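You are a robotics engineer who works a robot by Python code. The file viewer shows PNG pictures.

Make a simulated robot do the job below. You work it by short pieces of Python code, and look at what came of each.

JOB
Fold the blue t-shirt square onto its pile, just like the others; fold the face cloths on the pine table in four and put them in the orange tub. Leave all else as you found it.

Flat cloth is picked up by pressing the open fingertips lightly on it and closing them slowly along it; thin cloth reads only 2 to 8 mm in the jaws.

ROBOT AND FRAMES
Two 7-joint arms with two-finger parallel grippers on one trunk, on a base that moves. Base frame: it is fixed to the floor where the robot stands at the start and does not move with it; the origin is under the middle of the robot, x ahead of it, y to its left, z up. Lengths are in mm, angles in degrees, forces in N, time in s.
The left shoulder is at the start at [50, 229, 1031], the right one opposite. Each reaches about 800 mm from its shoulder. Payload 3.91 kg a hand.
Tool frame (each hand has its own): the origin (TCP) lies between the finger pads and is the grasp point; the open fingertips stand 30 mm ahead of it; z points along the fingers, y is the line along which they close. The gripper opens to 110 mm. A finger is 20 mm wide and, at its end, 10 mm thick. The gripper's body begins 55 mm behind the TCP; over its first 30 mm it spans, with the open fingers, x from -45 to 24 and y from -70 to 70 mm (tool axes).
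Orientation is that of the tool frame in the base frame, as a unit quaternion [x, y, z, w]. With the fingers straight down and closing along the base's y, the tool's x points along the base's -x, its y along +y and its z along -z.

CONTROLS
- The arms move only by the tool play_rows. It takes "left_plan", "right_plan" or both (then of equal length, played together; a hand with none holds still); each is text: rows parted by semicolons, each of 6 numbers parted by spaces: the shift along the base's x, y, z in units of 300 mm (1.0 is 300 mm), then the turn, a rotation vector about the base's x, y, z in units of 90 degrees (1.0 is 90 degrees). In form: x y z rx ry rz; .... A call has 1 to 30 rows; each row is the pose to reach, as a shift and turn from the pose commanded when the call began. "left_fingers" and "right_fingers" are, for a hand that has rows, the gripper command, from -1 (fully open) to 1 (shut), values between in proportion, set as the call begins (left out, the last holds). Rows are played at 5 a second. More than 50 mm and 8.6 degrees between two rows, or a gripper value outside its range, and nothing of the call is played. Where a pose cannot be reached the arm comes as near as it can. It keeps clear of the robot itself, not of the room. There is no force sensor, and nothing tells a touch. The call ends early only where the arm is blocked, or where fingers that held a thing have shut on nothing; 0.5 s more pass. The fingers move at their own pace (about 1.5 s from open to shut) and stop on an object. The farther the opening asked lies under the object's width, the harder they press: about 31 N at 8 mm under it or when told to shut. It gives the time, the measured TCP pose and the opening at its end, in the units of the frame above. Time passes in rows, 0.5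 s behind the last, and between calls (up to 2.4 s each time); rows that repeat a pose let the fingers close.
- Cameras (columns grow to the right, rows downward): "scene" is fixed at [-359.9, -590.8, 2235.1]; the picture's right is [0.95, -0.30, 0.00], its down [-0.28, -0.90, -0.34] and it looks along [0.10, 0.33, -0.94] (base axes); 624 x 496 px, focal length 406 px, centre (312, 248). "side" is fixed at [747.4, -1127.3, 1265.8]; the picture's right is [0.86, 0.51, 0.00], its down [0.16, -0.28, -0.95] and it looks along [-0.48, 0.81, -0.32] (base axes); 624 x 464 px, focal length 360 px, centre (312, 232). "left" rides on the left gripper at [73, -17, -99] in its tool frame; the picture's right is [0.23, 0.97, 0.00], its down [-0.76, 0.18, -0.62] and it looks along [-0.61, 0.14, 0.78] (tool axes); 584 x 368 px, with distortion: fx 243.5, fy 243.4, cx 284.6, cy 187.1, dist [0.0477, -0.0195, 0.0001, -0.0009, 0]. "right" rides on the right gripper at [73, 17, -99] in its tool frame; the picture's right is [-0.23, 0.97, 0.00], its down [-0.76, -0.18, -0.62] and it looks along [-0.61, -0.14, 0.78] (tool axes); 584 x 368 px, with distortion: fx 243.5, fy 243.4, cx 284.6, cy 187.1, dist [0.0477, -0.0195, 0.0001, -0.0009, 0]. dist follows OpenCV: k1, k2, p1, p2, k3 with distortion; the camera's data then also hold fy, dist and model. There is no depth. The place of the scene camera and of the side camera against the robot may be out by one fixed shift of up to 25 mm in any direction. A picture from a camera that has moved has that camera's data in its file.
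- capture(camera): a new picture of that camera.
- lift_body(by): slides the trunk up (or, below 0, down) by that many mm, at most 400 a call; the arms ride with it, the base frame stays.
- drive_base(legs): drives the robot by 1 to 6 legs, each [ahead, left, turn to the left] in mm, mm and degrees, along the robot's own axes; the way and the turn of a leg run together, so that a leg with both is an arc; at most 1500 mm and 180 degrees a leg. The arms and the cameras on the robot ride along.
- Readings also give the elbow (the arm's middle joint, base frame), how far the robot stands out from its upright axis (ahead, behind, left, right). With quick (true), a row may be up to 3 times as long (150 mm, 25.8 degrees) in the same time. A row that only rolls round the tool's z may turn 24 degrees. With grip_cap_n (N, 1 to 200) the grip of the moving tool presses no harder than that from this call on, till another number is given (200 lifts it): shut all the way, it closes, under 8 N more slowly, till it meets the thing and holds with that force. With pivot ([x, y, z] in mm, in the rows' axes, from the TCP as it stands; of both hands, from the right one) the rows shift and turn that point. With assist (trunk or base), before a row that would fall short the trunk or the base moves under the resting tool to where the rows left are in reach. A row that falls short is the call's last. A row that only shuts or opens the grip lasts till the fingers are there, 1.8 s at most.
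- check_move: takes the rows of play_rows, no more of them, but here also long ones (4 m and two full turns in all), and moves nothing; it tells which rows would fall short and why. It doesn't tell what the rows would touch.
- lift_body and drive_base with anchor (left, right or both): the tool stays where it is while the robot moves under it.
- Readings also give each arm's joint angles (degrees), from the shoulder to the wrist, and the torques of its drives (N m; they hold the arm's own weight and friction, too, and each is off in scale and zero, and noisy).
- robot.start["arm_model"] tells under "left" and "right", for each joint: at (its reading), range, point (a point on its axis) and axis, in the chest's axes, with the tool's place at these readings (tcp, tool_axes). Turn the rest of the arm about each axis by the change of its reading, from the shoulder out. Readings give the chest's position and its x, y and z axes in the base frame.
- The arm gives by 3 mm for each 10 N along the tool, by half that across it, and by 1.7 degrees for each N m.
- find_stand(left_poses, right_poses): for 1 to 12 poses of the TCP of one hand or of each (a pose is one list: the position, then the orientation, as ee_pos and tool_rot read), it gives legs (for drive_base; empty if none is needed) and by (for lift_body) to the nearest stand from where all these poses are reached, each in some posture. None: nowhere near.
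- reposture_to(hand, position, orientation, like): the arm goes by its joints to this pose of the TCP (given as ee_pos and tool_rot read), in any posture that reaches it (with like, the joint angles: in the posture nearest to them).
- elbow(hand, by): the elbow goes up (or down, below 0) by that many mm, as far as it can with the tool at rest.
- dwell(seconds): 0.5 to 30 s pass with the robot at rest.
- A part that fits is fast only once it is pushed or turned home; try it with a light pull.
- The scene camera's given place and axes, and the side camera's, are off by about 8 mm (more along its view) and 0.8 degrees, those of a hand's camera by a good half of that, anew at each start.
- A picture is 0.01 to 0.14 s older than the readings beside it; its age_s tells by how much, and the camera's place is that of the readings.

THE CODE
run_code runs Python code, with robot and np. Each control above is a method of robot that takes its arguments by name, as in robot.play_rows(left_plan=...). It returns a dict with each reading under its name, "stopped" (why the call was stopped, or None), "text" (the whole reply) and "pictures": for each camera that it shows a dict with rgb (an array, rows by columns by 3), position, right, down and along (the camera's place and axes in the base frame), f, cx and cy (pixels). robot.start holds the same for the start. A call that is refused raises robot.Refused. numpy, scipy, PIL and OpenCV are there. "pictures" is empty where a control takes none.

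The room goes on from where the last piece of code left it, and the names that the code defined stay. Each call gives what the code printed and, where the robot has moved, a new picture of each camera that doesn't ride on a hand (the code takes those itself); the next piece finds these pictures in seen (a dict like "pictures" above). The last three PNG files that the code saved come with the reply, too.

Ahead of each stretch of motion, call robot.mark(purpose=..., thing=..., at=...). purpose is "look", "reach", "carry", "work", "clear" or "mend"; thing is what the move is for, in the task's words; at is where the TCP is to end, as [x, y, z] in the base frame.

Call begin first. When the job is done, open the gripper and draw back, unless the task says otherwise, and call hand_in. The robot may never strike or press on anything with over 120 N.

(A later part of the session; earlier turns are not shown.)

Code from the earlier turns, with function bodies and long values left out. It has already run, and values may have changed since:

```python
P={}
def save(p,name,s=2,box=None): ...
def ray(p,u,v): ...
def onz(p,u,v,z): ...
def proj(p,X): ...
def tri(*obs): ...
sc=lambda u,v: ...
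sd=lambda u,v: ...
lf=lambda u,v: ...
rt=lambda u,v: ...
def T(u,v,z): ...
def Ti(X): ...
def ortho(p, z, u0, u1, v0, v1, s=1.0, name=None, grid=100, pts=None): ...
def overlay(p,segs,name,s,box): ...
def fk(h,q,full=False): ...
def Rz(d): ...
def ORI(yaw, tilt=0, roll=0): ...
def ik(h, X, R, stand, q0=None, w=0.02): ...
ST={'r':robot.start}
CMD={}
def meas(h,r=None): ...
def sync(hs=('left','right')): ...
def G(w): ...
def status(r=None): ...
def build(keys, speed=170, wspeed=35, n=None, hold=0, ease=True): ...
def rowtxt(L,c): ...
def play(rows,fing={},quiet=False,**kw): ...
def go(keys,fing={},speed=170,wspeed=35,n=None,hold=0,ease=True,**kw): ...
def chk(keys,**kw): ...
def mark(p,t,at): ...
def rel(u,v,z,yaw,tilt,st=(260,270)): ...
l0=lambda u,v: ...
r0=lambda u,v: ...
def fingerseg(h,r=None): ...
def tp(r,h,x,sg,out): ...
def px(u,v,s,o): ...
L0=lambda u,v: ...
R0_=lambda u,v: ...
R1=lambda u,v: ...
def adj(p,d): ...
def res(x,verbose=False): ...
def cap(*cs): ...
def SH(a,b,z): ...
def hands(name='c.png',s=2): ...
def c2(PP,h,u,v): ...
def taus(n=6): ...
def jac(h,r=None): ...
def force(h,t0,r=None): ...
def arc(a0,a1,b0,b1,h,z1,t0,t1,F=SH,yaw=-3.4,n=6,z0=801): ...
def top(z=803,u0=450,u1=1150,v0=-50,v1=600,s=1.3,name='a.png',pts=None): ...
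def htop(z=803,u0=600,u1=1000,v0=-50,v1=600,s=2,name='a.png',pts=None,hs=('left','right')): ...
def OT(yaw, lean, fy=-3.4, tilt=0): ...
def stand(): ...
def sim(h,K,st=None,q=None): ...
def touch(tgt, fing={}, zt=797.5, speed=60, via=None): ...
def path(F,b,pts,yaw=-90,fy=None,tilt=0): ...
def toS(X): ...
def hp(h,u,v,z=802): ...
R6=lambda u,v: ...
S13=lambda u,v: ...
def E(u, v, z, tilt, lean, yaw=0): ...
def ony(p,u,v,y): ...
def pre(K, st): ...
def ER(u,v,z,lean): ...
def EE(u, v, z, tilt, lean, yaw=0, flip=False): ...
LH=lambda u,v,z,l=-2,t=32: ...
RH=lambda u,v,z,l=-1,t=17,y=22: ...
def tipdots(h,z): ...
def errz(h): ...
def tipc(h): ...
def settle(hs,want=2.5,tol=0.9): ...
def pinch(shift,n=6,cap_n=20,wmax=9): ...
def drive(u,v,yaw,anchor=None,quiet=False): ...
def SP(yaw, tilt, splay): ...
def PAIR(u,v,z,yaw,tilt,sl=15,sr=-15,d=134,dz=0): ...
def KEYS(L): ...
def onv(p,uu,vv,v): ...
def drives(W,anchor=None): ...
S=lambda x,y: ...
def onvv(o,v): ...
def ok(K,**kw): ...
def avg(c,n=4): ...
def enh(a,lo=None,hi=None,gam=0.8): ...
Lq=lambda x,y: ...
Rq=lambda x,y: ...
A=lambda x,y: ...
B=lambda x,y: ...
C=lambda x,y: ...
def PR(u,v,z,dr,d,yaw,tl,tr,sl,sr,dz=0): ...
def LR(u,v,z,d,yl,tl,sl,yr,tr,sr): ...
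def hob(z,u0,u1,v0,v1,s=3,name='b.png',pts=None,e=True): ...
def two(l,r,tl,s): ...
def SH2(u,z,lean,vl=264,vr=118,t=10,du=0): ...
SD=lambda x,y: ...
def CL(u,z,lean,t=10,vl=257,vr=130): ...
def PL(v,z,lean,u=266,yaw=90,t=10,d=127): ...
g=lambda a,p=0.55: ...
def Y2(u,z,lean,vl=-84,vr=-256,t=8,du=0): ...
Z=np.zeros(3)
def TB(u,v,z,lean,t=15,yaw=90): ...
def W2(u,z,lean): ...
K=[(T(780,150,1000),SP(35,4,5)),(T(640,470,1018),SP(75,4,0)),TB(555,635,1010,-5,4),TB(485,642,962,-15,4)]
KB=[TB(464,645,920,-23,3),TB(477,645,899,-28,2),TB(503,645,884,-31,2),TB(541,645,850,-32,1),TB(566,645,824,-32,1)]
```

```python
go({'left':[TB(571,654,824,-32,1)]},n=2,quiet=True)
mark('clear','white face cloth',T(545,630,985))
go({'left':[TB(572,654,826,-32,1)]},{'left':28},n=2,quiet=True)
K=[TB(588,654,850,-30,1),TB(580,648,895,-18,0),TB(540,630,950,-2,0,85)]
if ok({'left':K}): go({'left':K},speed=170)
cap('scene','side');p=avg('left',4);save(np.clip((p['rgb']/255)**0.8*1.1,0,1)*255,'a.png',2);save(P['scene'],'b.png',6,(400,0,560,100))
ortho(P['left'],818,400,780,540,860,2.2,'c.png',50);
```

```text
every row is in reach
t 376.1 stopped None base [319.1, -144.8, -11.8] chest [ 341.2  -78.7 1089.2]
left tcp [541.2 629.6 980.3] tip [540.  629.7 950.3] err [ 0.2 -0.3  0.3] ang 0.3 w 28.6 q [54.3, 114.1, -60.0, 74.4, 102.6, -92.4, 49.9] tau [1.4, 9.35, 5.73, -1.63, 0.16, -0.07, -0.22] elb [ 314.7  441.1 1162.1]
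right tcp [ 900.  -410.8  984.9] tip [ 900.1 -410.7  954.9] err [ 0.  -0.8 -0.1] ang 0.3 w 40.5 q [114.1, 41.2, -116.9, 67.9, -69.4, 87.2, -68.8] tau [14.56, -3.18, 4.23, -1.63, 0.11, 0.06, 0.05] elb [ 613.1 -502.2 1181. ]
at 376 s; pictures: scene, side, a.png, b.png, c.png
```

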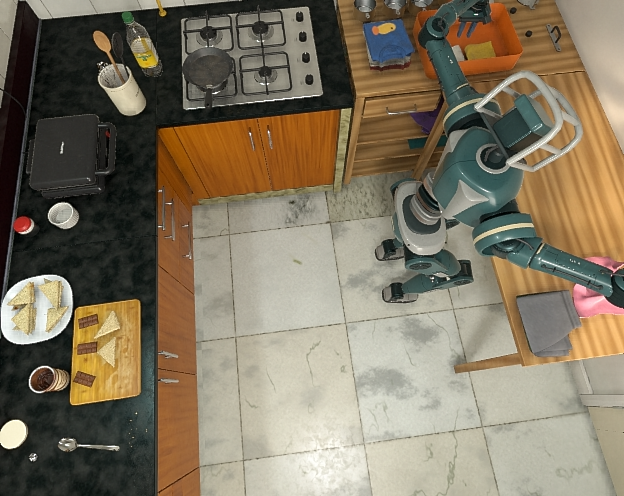

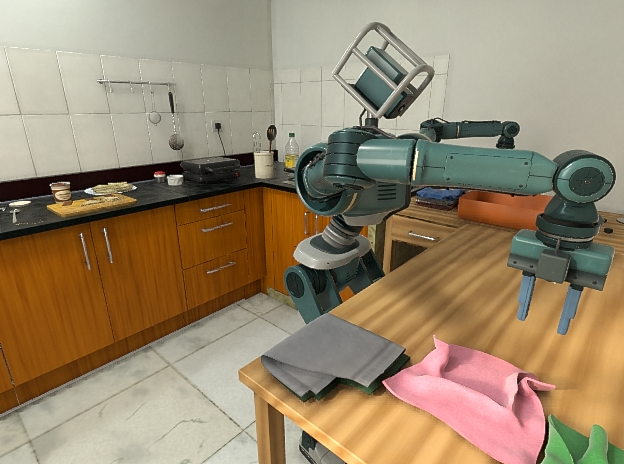

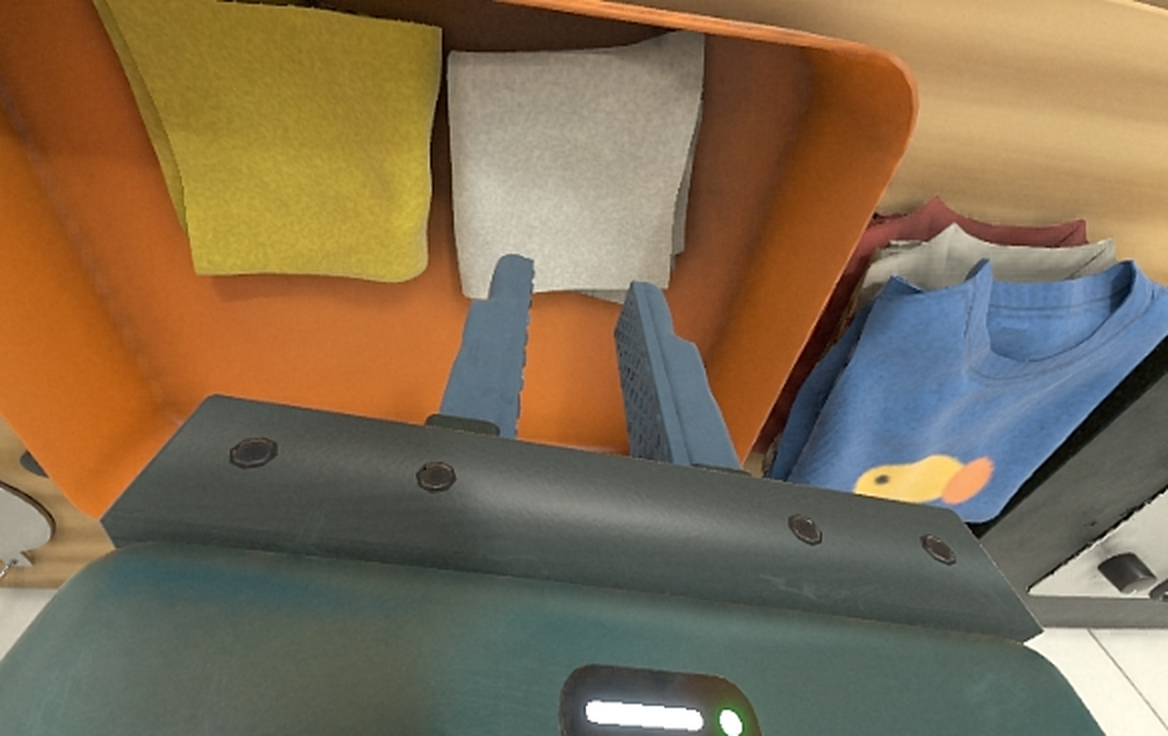

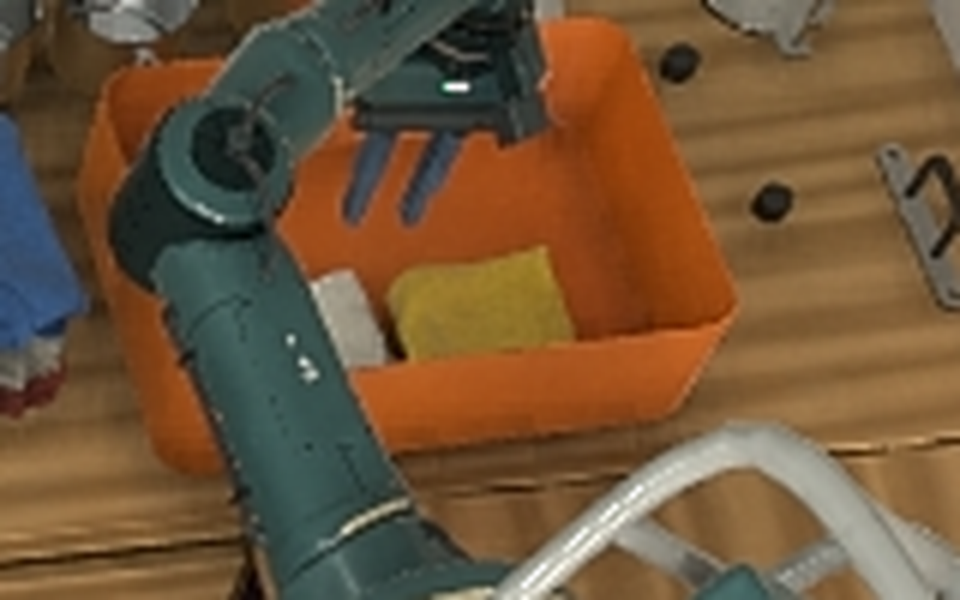

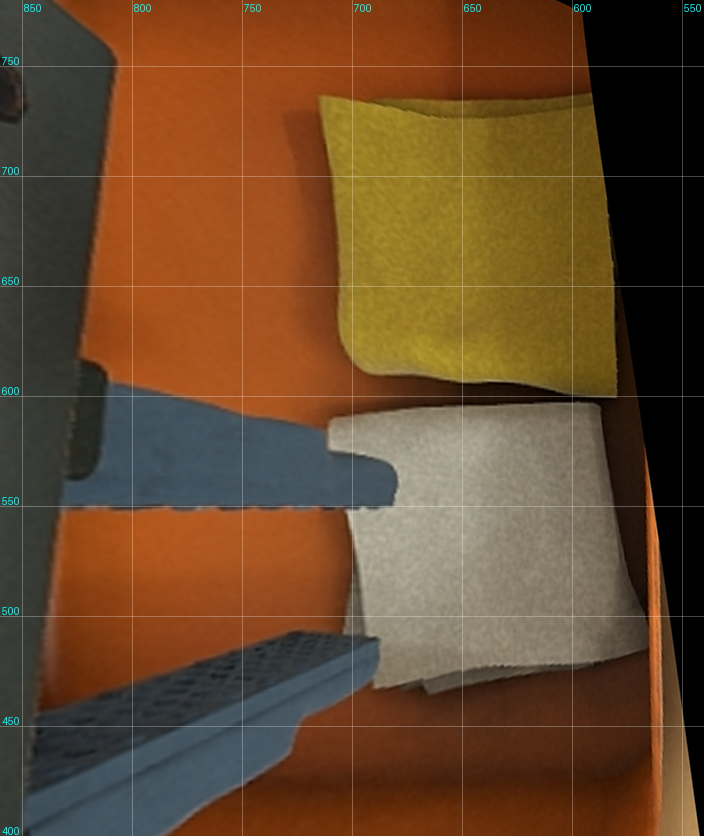

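```python
p=avg('right',6);q=avg('side',6)
save(p,'a.png',3.5,(60,0,540,230));save(q,'b.png',6,(370,320,624,464))
ortho(p,805,680,1150,-680,-280,2.6,'c.png',50);
print(Ti(p['position']),Ti(q['position']))
```

```text
[ 920.7 -341.2 1081. ] [ 952.  -966.6 1257.5]
at 376 s; pictures: a.png, b.png, c.png
```

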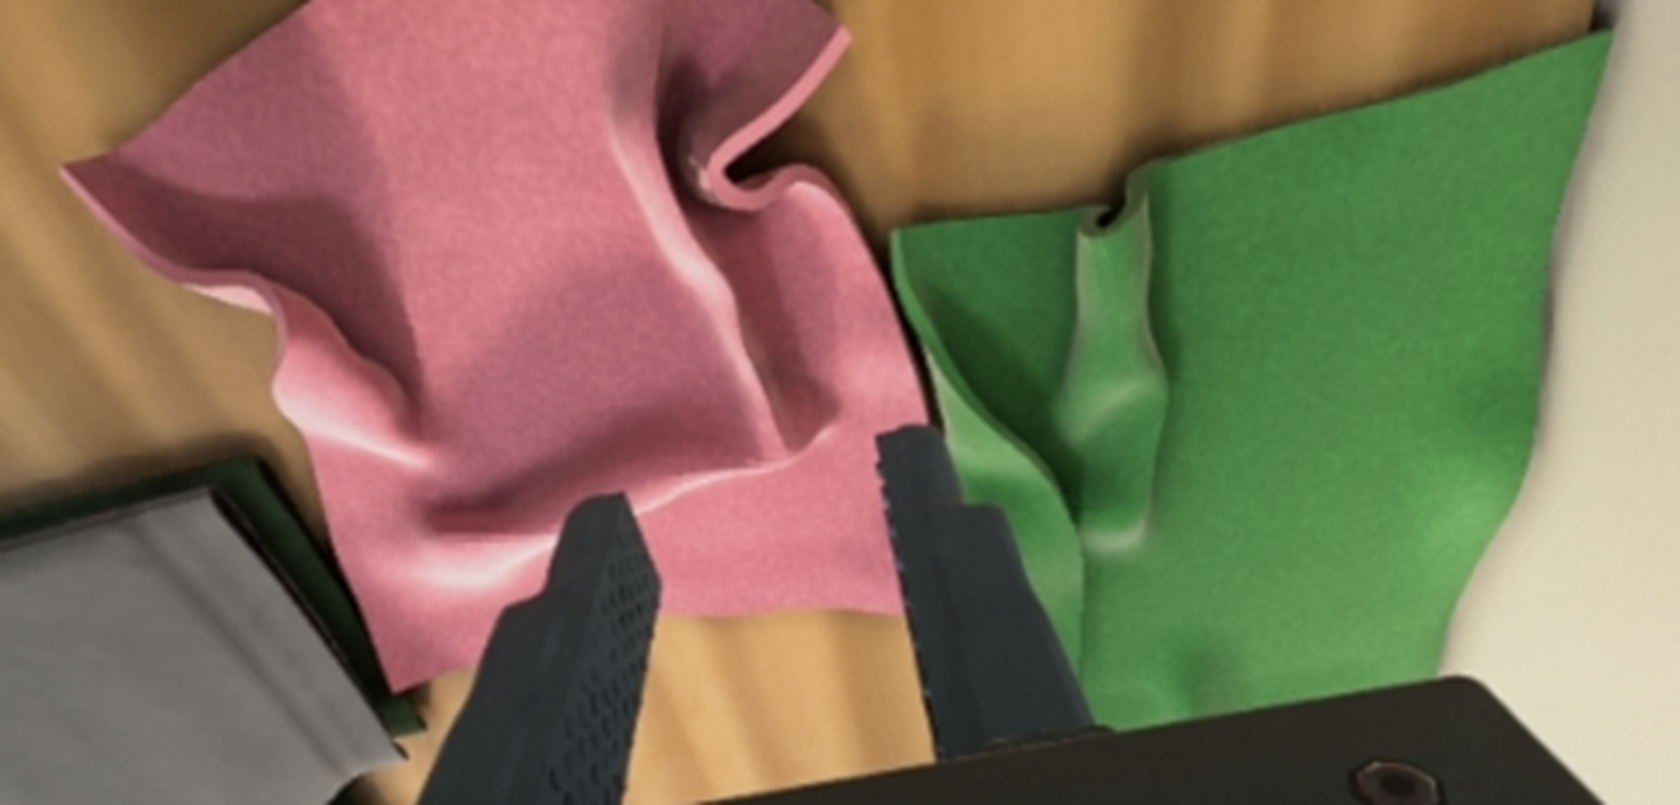

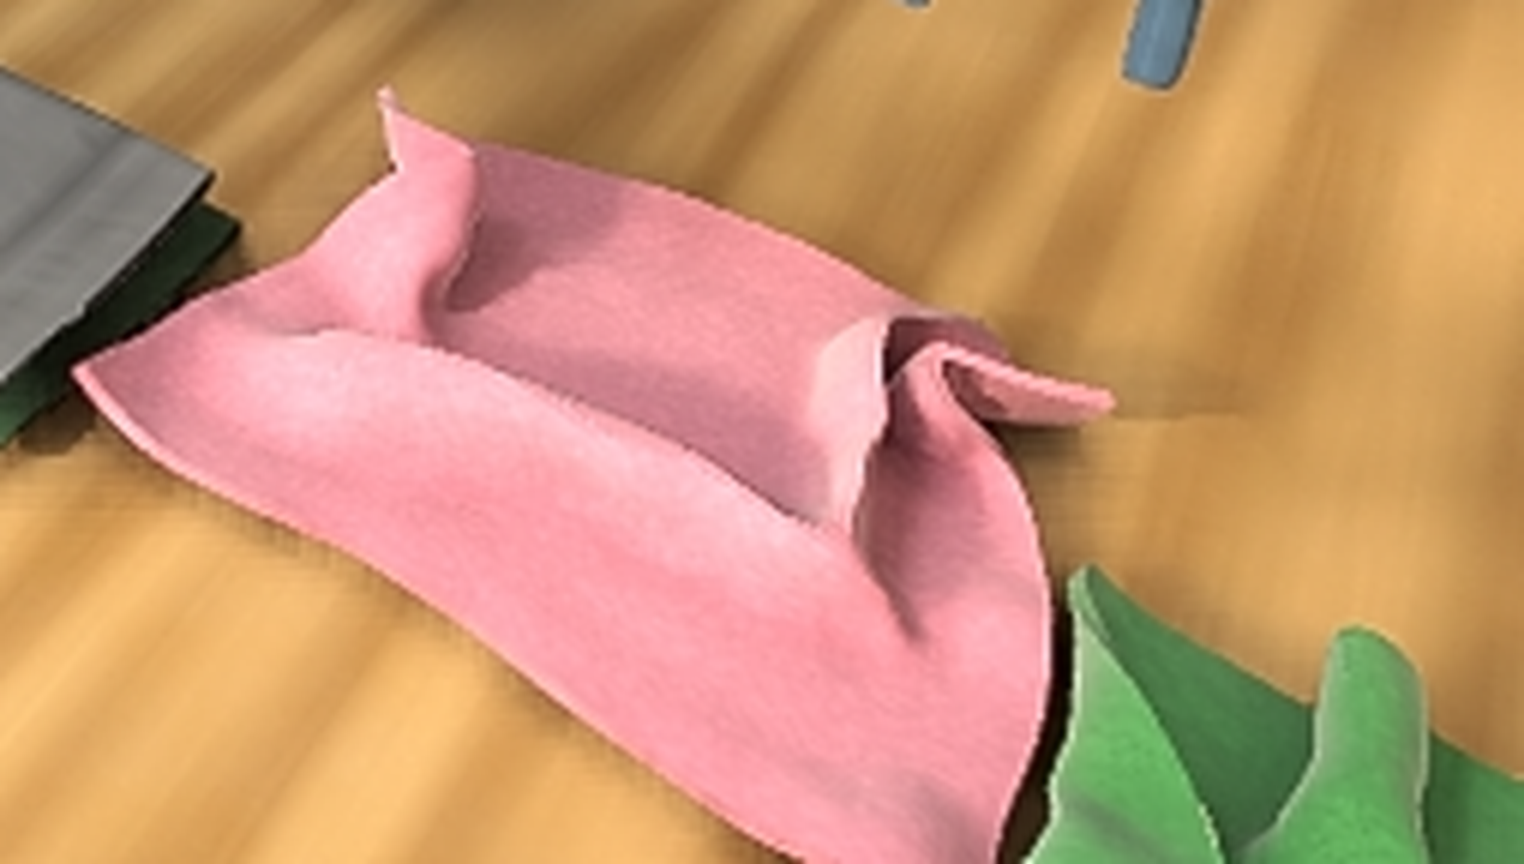

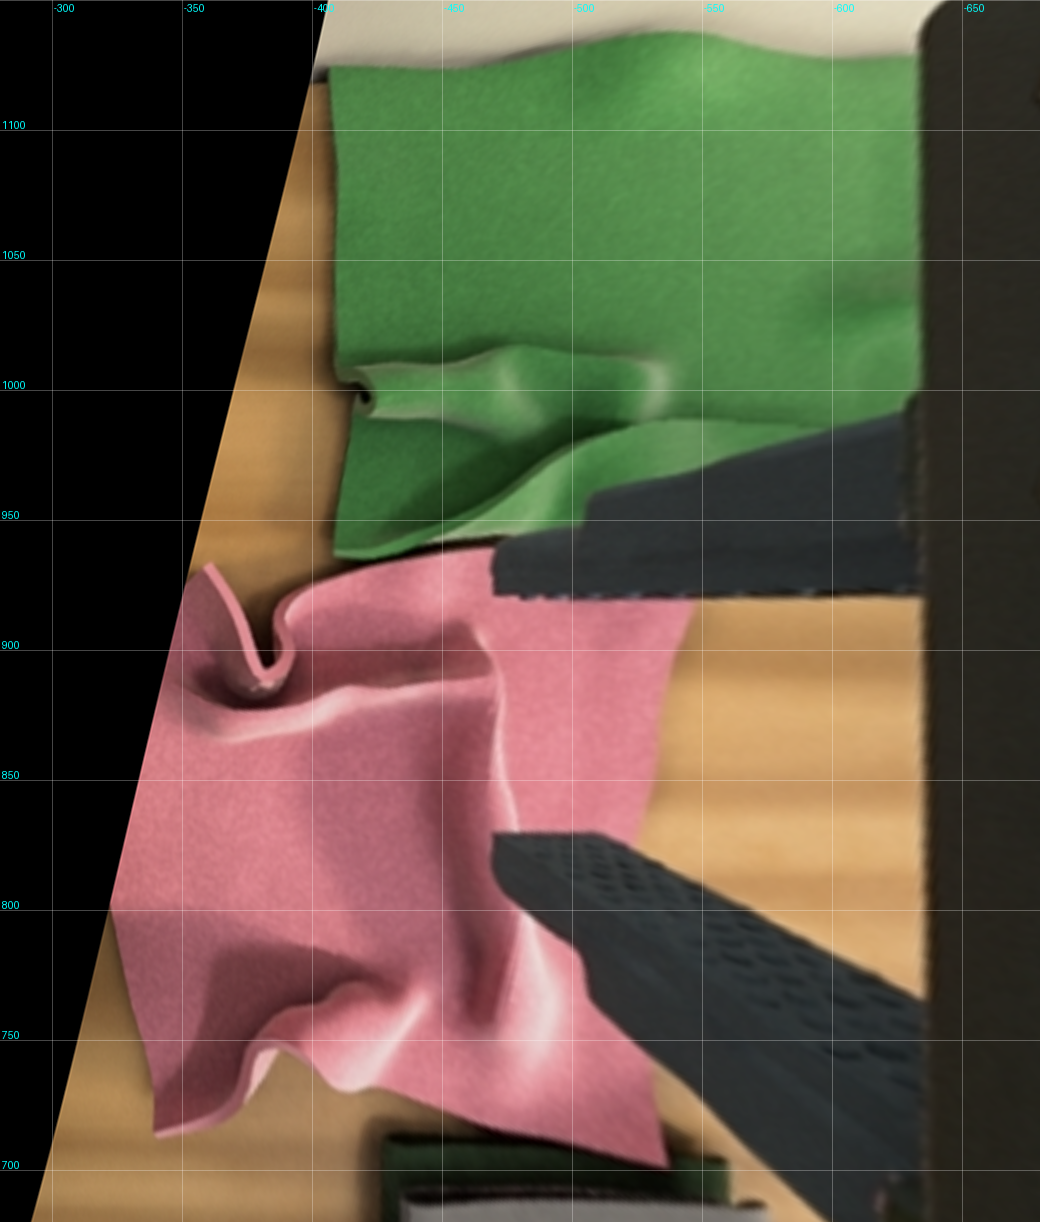

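```python
for n,a,b in(('NL',(77.7,48.6),(434.2,335.3)),('NR',(172.9,197.7),(382.5,382)),('FL',(302,10),(555.3,387)),('gNL',(316,66.5),(551,414.5))):
    X,e=tri((P['right'],*a),(P['side'],*b));print(n,Ti(X),e)
K=[(T(680,500,960),SP(55,2,0)),(T(800,180,960),SP(-15,6,0)),(T(828,-70,925),SP(-75,10,0)),(T(832,-143,895),SP(-90,10,0))]
if ok({'left':K}):
    mark('reach','pink face cloth',T(838,-338,925))
    go({'left':K},{'left':44},speed=280,wspeed=55,quiet=True)
    drives([(345,-280,0)])
    cap('scene','side','left','right');hands('a.png',1.6)
    hob(805,680,1150,-720,-270,2,'c.png',e=False)
```

```text
NL [ 721.3 -340.3  816.2] [0.7, 0.7]
NR [ 713.9 -526.9  819.9] [0.0, 0.0]
FL [ 931.8 -359.1  828.1] [0.1, 0.1]
gNL [ 937.4 -407.8  812.6] [0.2, 0.2]
every row is in reach
t 384.6 stopped None base [283.1, -337.0, -10.9] chest [ 345.2 -276.4 1089.3]
left tcp [ 836.8 -329.3  924.6] tip [ 836.7 -334.4  895. ] err [0. 0. 0.] ang 0.0 w 43.5 q [84.1, 6.6, -77.2, 75.3, 85.0, -91.1, -21.6] tau [14.39, 0.55, 6.42, 0.57, 0.16, 0.06, -0.22] elb [ 704.1  -32.2 1062. ]
right tcp [ 908.4 -601.   985.1] tip [ 908.5 -600.9  955.1] err [0. 0. 0.] ang 0.0 w 40.5 q [114.1, 41.2, -116.9, 67.9, -69.4, 87.2, -68.9] tau [14.87, -3.43, 4.46, -1.19, 0.11, 0.13, 0.17] elb [ 622.4 -697.  1181.1]
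base [ 342.2 -276.8    0. ] 0.09999999999999964 None
at 385 s; pictures: scene, side, a.png, c.png
```

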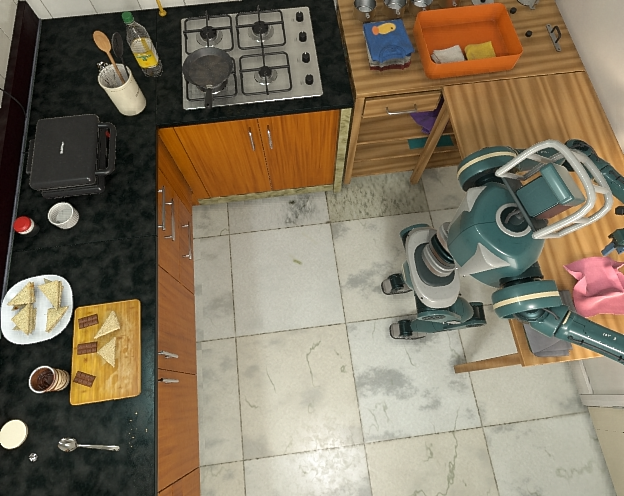

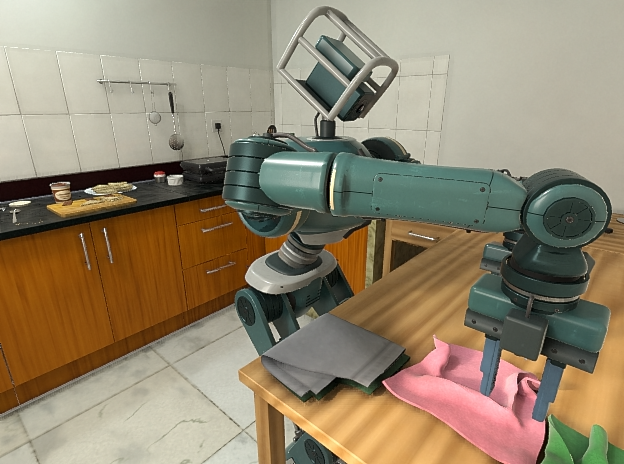

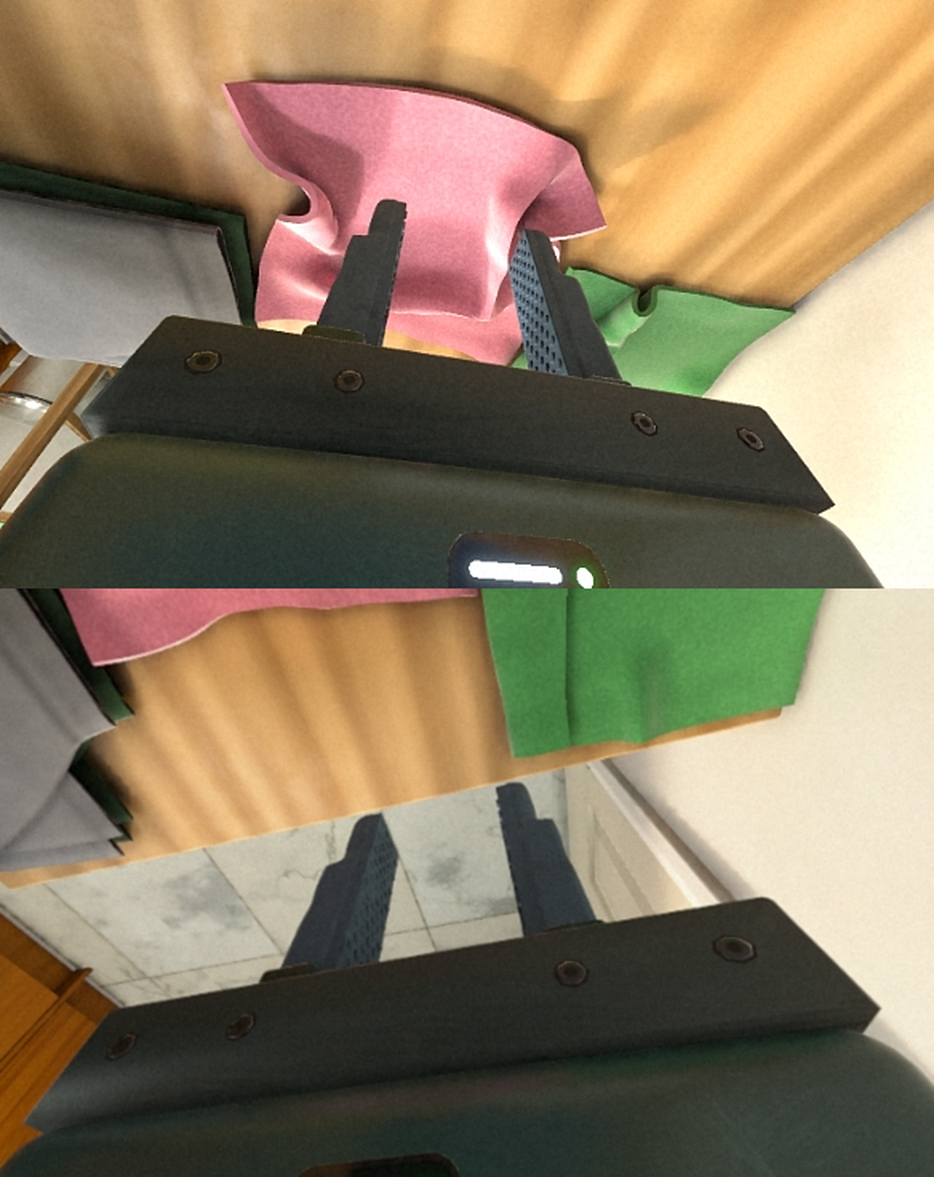

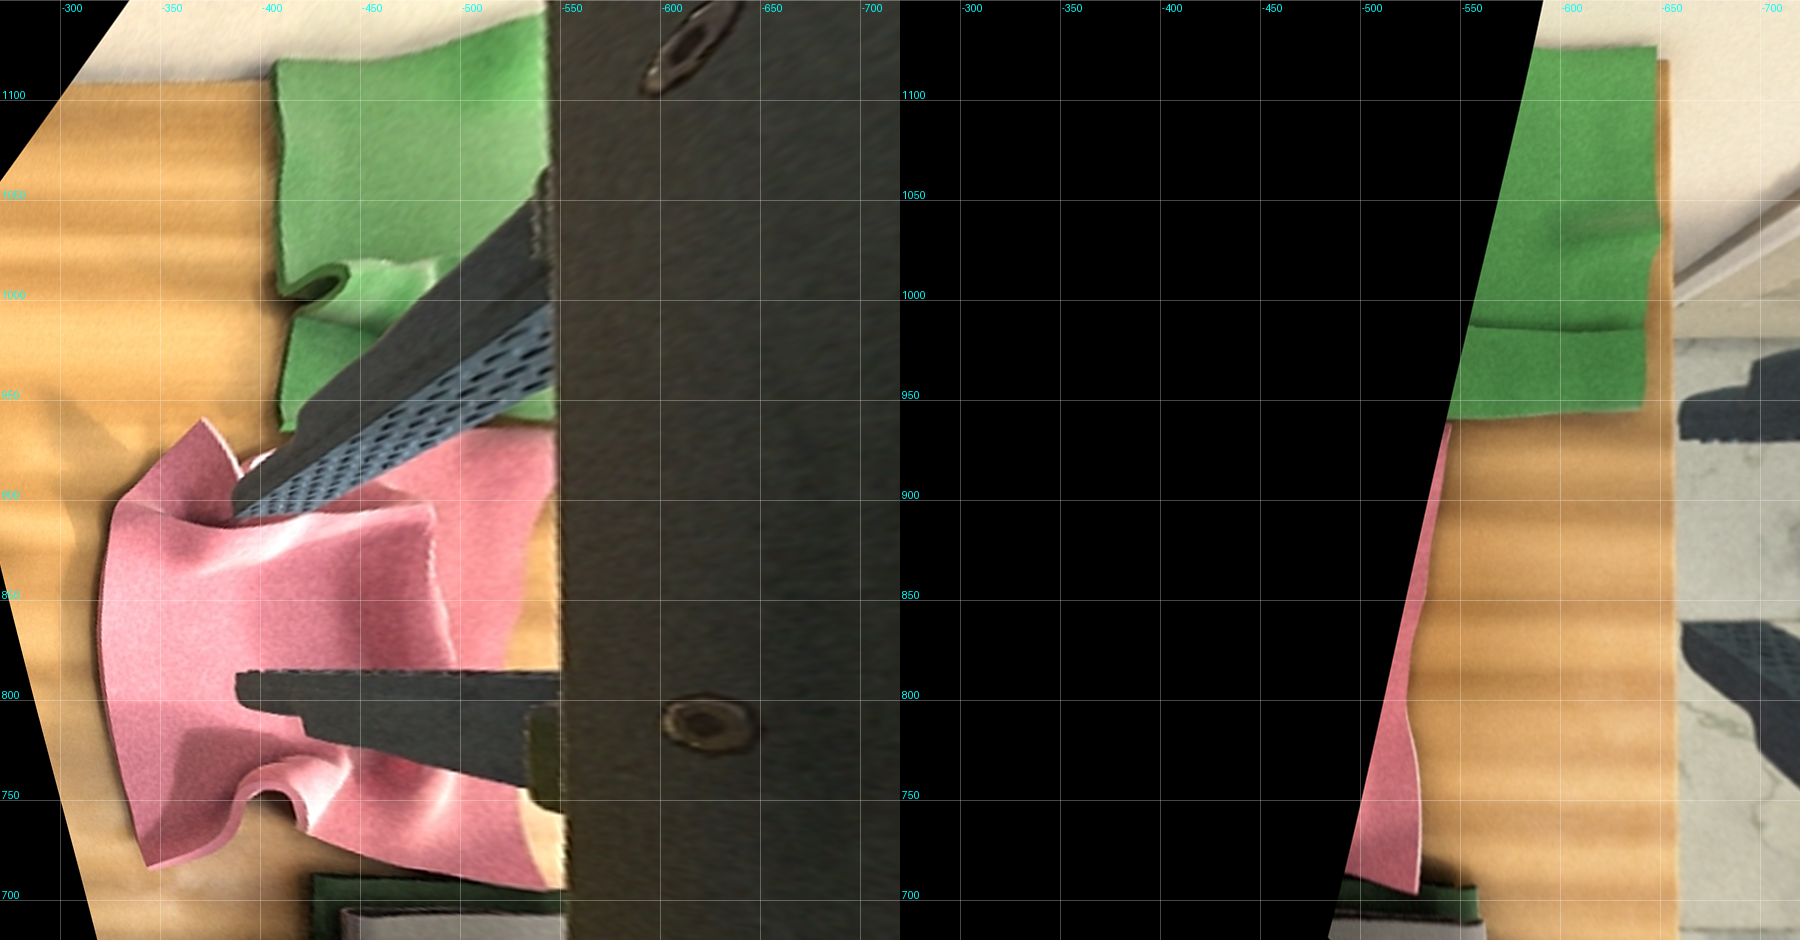

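```python
RL=SP(-90,10,0);RR=SP(-97,-8,0)
K={'left':[(T(835,-345,880),RL),(T(835,-348,835),RL),(T(835,-348,800),RL)],
   'right':[(T(840,-520,890),SP(-96,-7,0)),(T(828,-506,840),RR),(T(828,-506,800),RR)]}
if ok(K):
    mark('reach','pink face cloth',T(835,-343,830))
    go(K,{'left':44,'right':44},speed=140,quiet=True);print({h:errz(h) for h in CMD})
    settle(['left','right'],2.4,0.9)
    cap('scene','side','left','right');hands('a.png',1.6)
    hob(803,680,980,-580,-290,2.5,'c.png',e=False)
```

```text
every row is in reach
{'left': np.float64(1.655767409633654), 'right': np.float64(2.291957937752727)}
press {'left': np.float64(1.7), 'right': np.float64(2.3)}
at 387 s; pictures: scene, side, a.png, c.png
```

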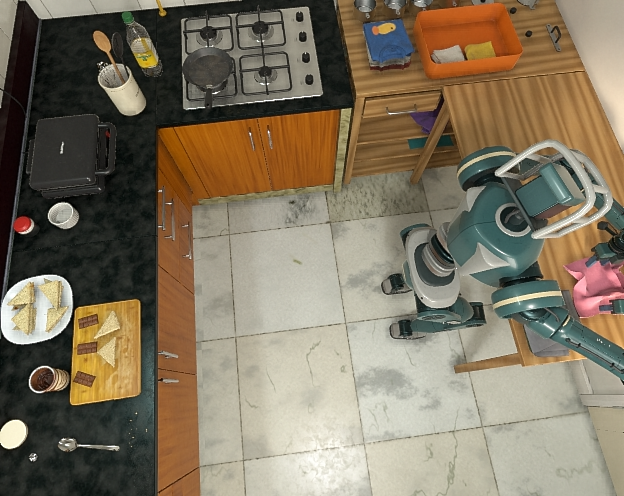

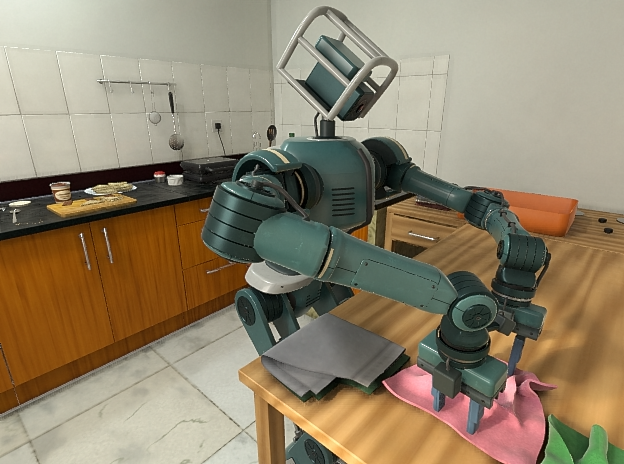

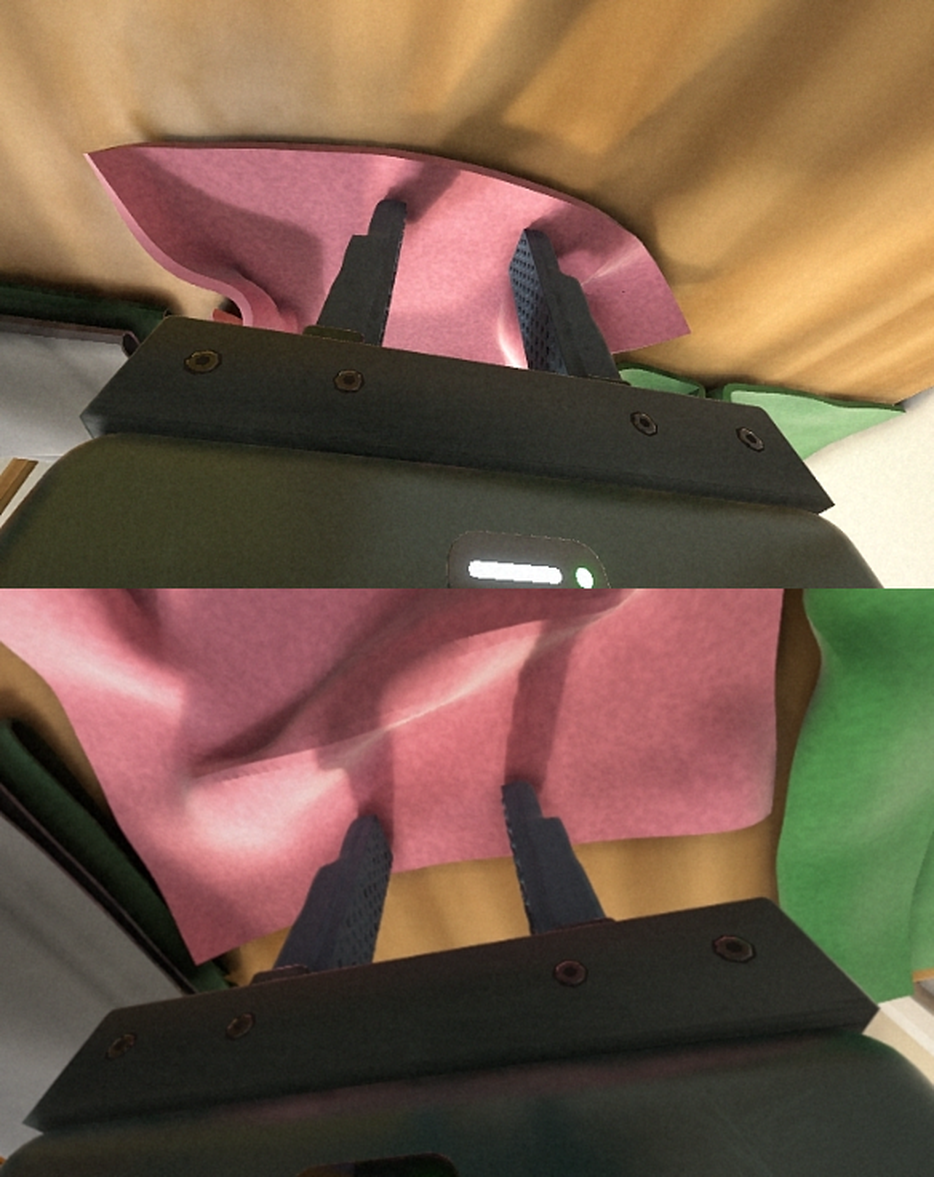

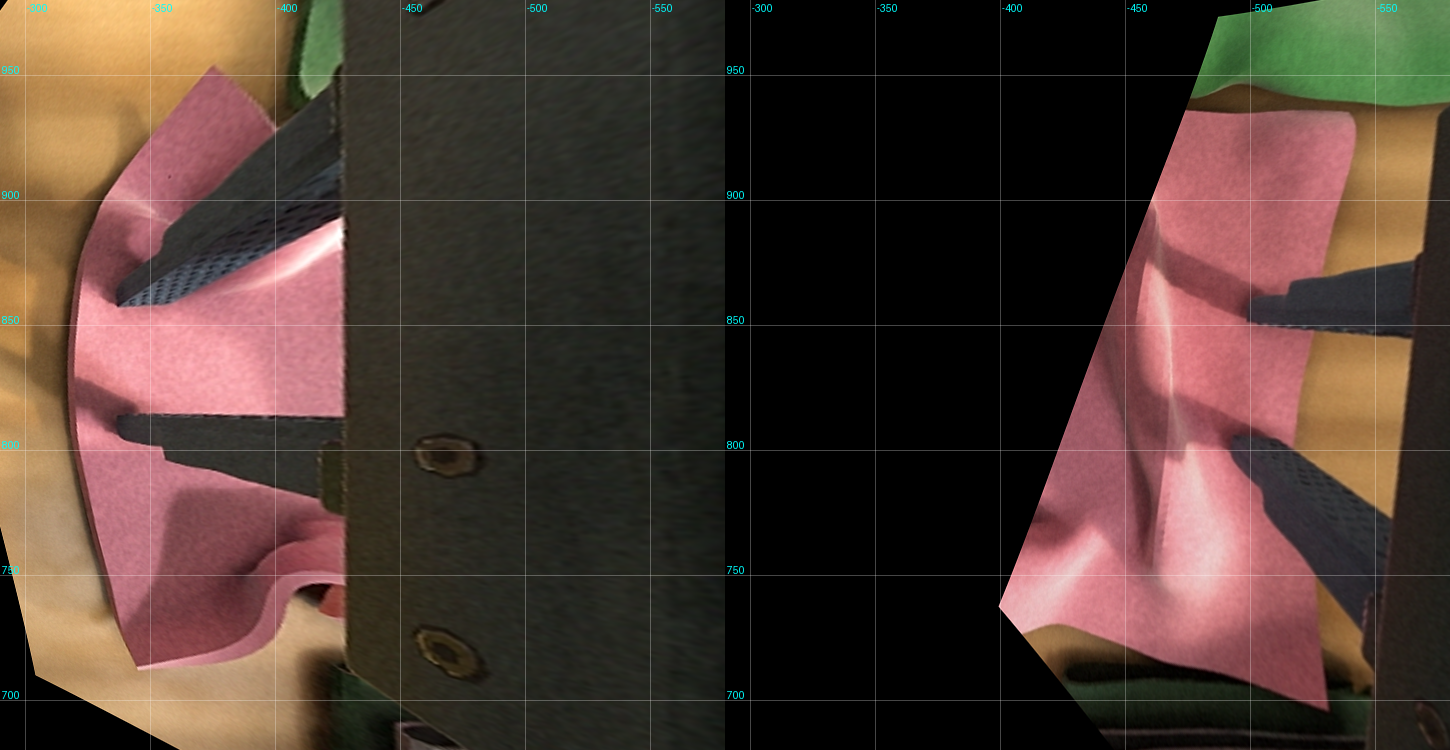

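```python
mark('work','pink face cloth',T(835,-330,955))
pinch({'left':np.array([0,0,-0.5]),'right':Z},n=4,cap_n=20)
cap('left','right');hands('c.png',1.3)
w=[ST['r'][h+'_grip_width'] for h in CMD]
if min(w)>3:
    K={'left':[(T(835,-342,850),RL),(T(828,-325,930),SP(-90,9,0))],
       'right':[(T(829,-508,850),SP(-94,-8,0)),(T(826,-501,930),SP(-90,-8,0))]}
    go(K,speed=110)
    cap('scene','side','left','right');hands('a.png',1.6);save(P['side'],'b.png',4,(400,260,624,440))
```

```text
w {'left': 4.4, 'right': 5.1} 389.8
t 392.6 stopped None base [283.0, -337.3, -10.9] chest [ 345.3 -277.3 1088.9]
left tcp [ 829.1 -321.1  959.3] tip [ 829.1 -325.9  929.7] err [ 1.1 -0.8 -0.3] ang 0.1 w 4.4 q [87.1, 7.7, -75.0, 77.7, 87.1, -95.1, -20.6] tau [14.66, 0.02, 6.3, -0.01, 0.08, 0.07, -0.23] elb [ 705.   -25.9 1077.8]
right tcp [ 825.8 -506.   959.4] tip [ 825.8 -501.9  929.7] err [-0.2 -0.8 -0.3] ang 0.3 w 4.8 q [115.8, 48.1, -114.8, 96.6, -67.9, 77.9, -46.9] tau [12.45, -2.61, 5.91, -0.69, 0.19, 0.02, 0.05] elb [ 597.2 -724.5 1176.9]
at 393 s; pictures: scene, side, c.png, a.png, b.png
```

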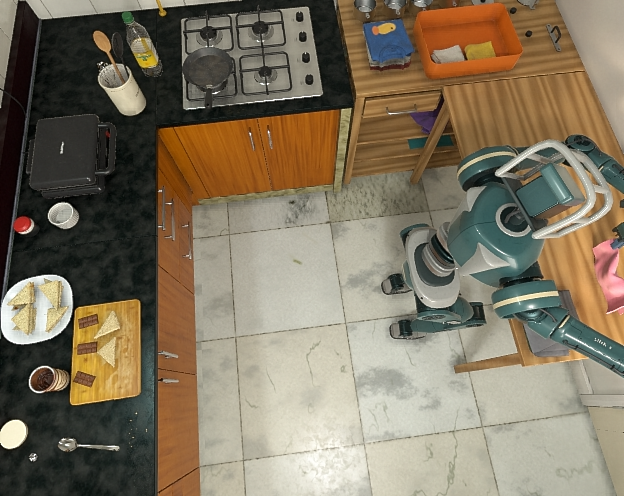

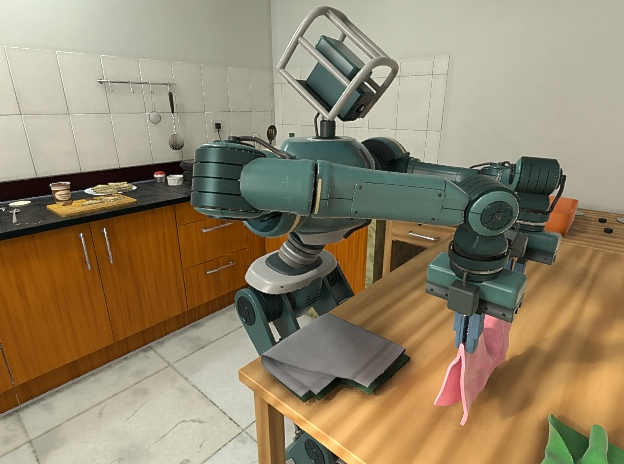

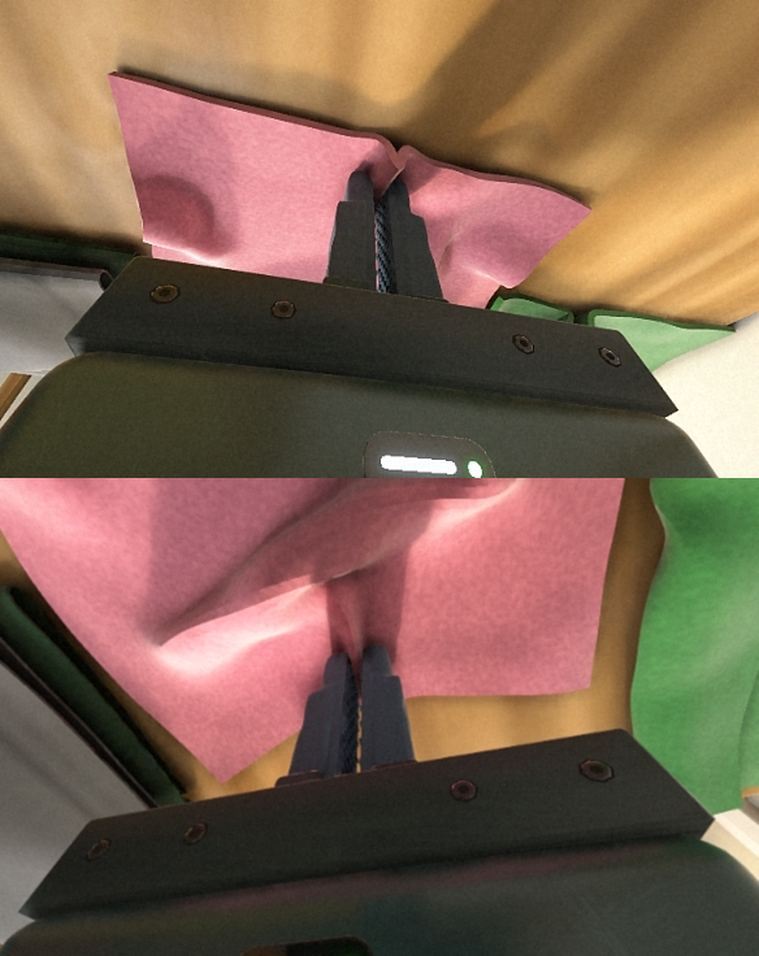

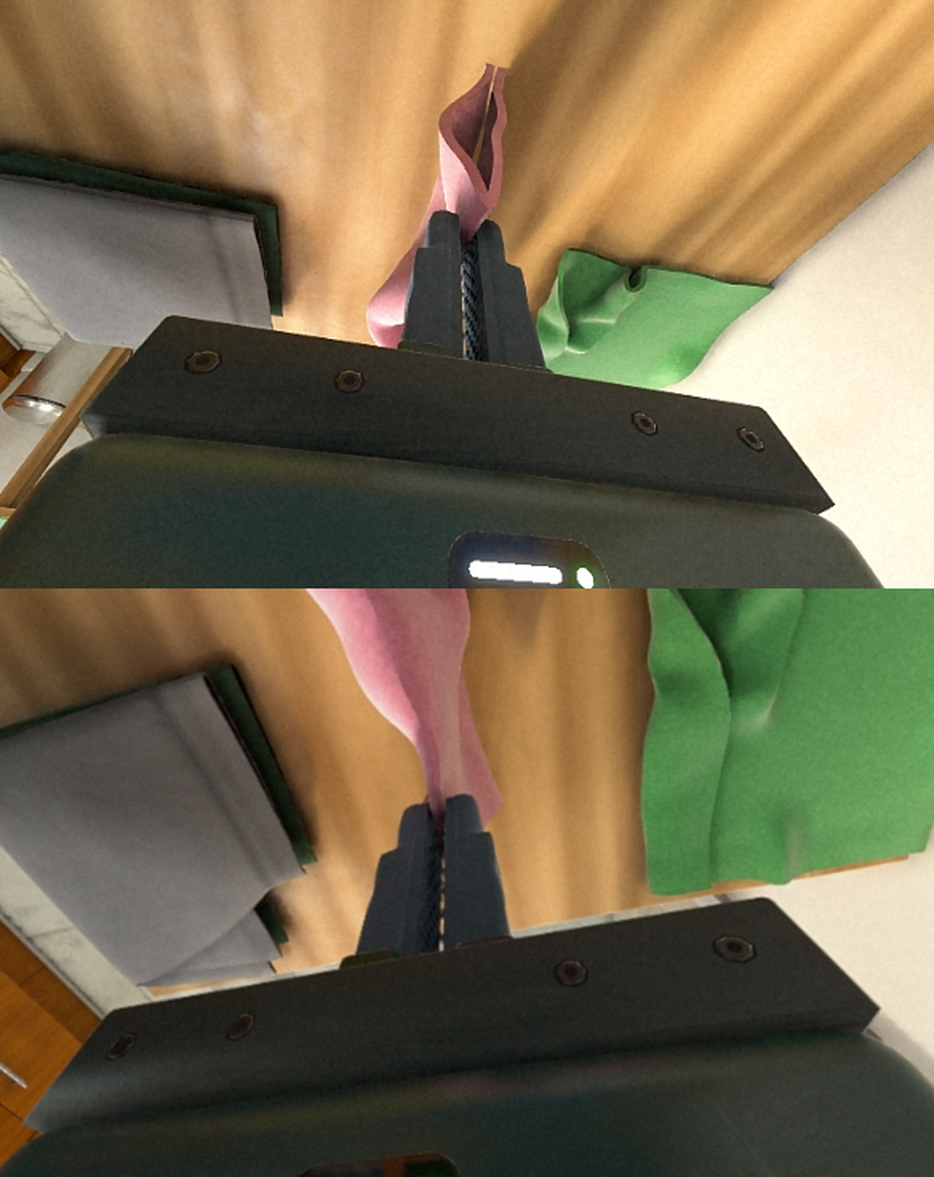

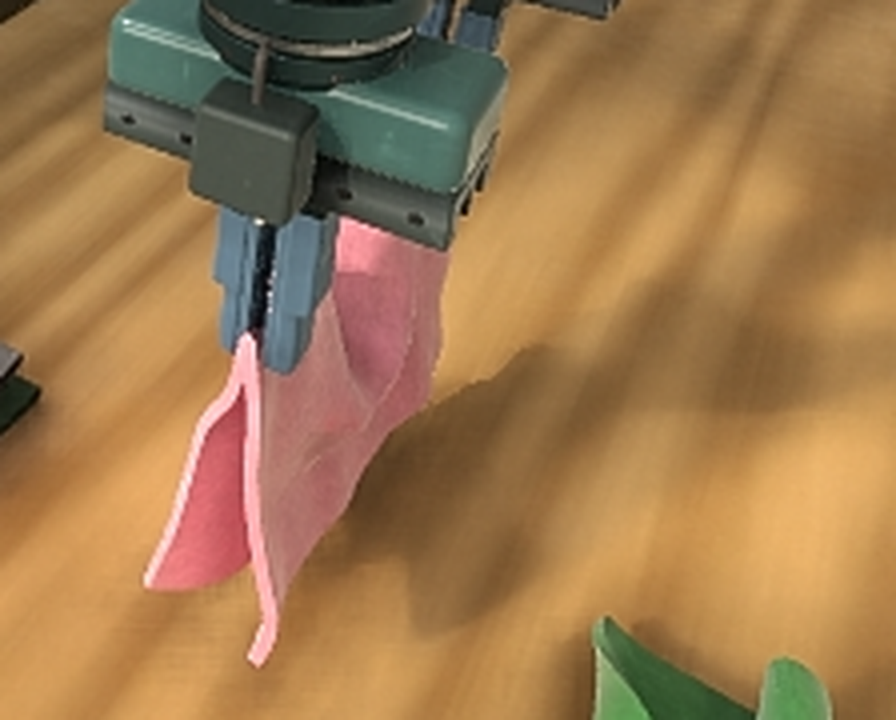

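```python
for p in((437,405.75),(464.5,426),(461.5,344)): print(onv(P['side'],*p,-524))
avg('scene',4);avg('right',3);avg('left',3)
save(P['scene'],'a.png',9,(570,225,624,330));save(P['right'],'b.png',4,(160,0,380,180));save(P['left'],'c.png',4,(190,20,380,240))
```

```text
[ 806. -524.  829.]
[ 849. -524.  820.]
[ 827. -524.  950.]
at 394 s; pictures: a.png, b.png, c.png
```

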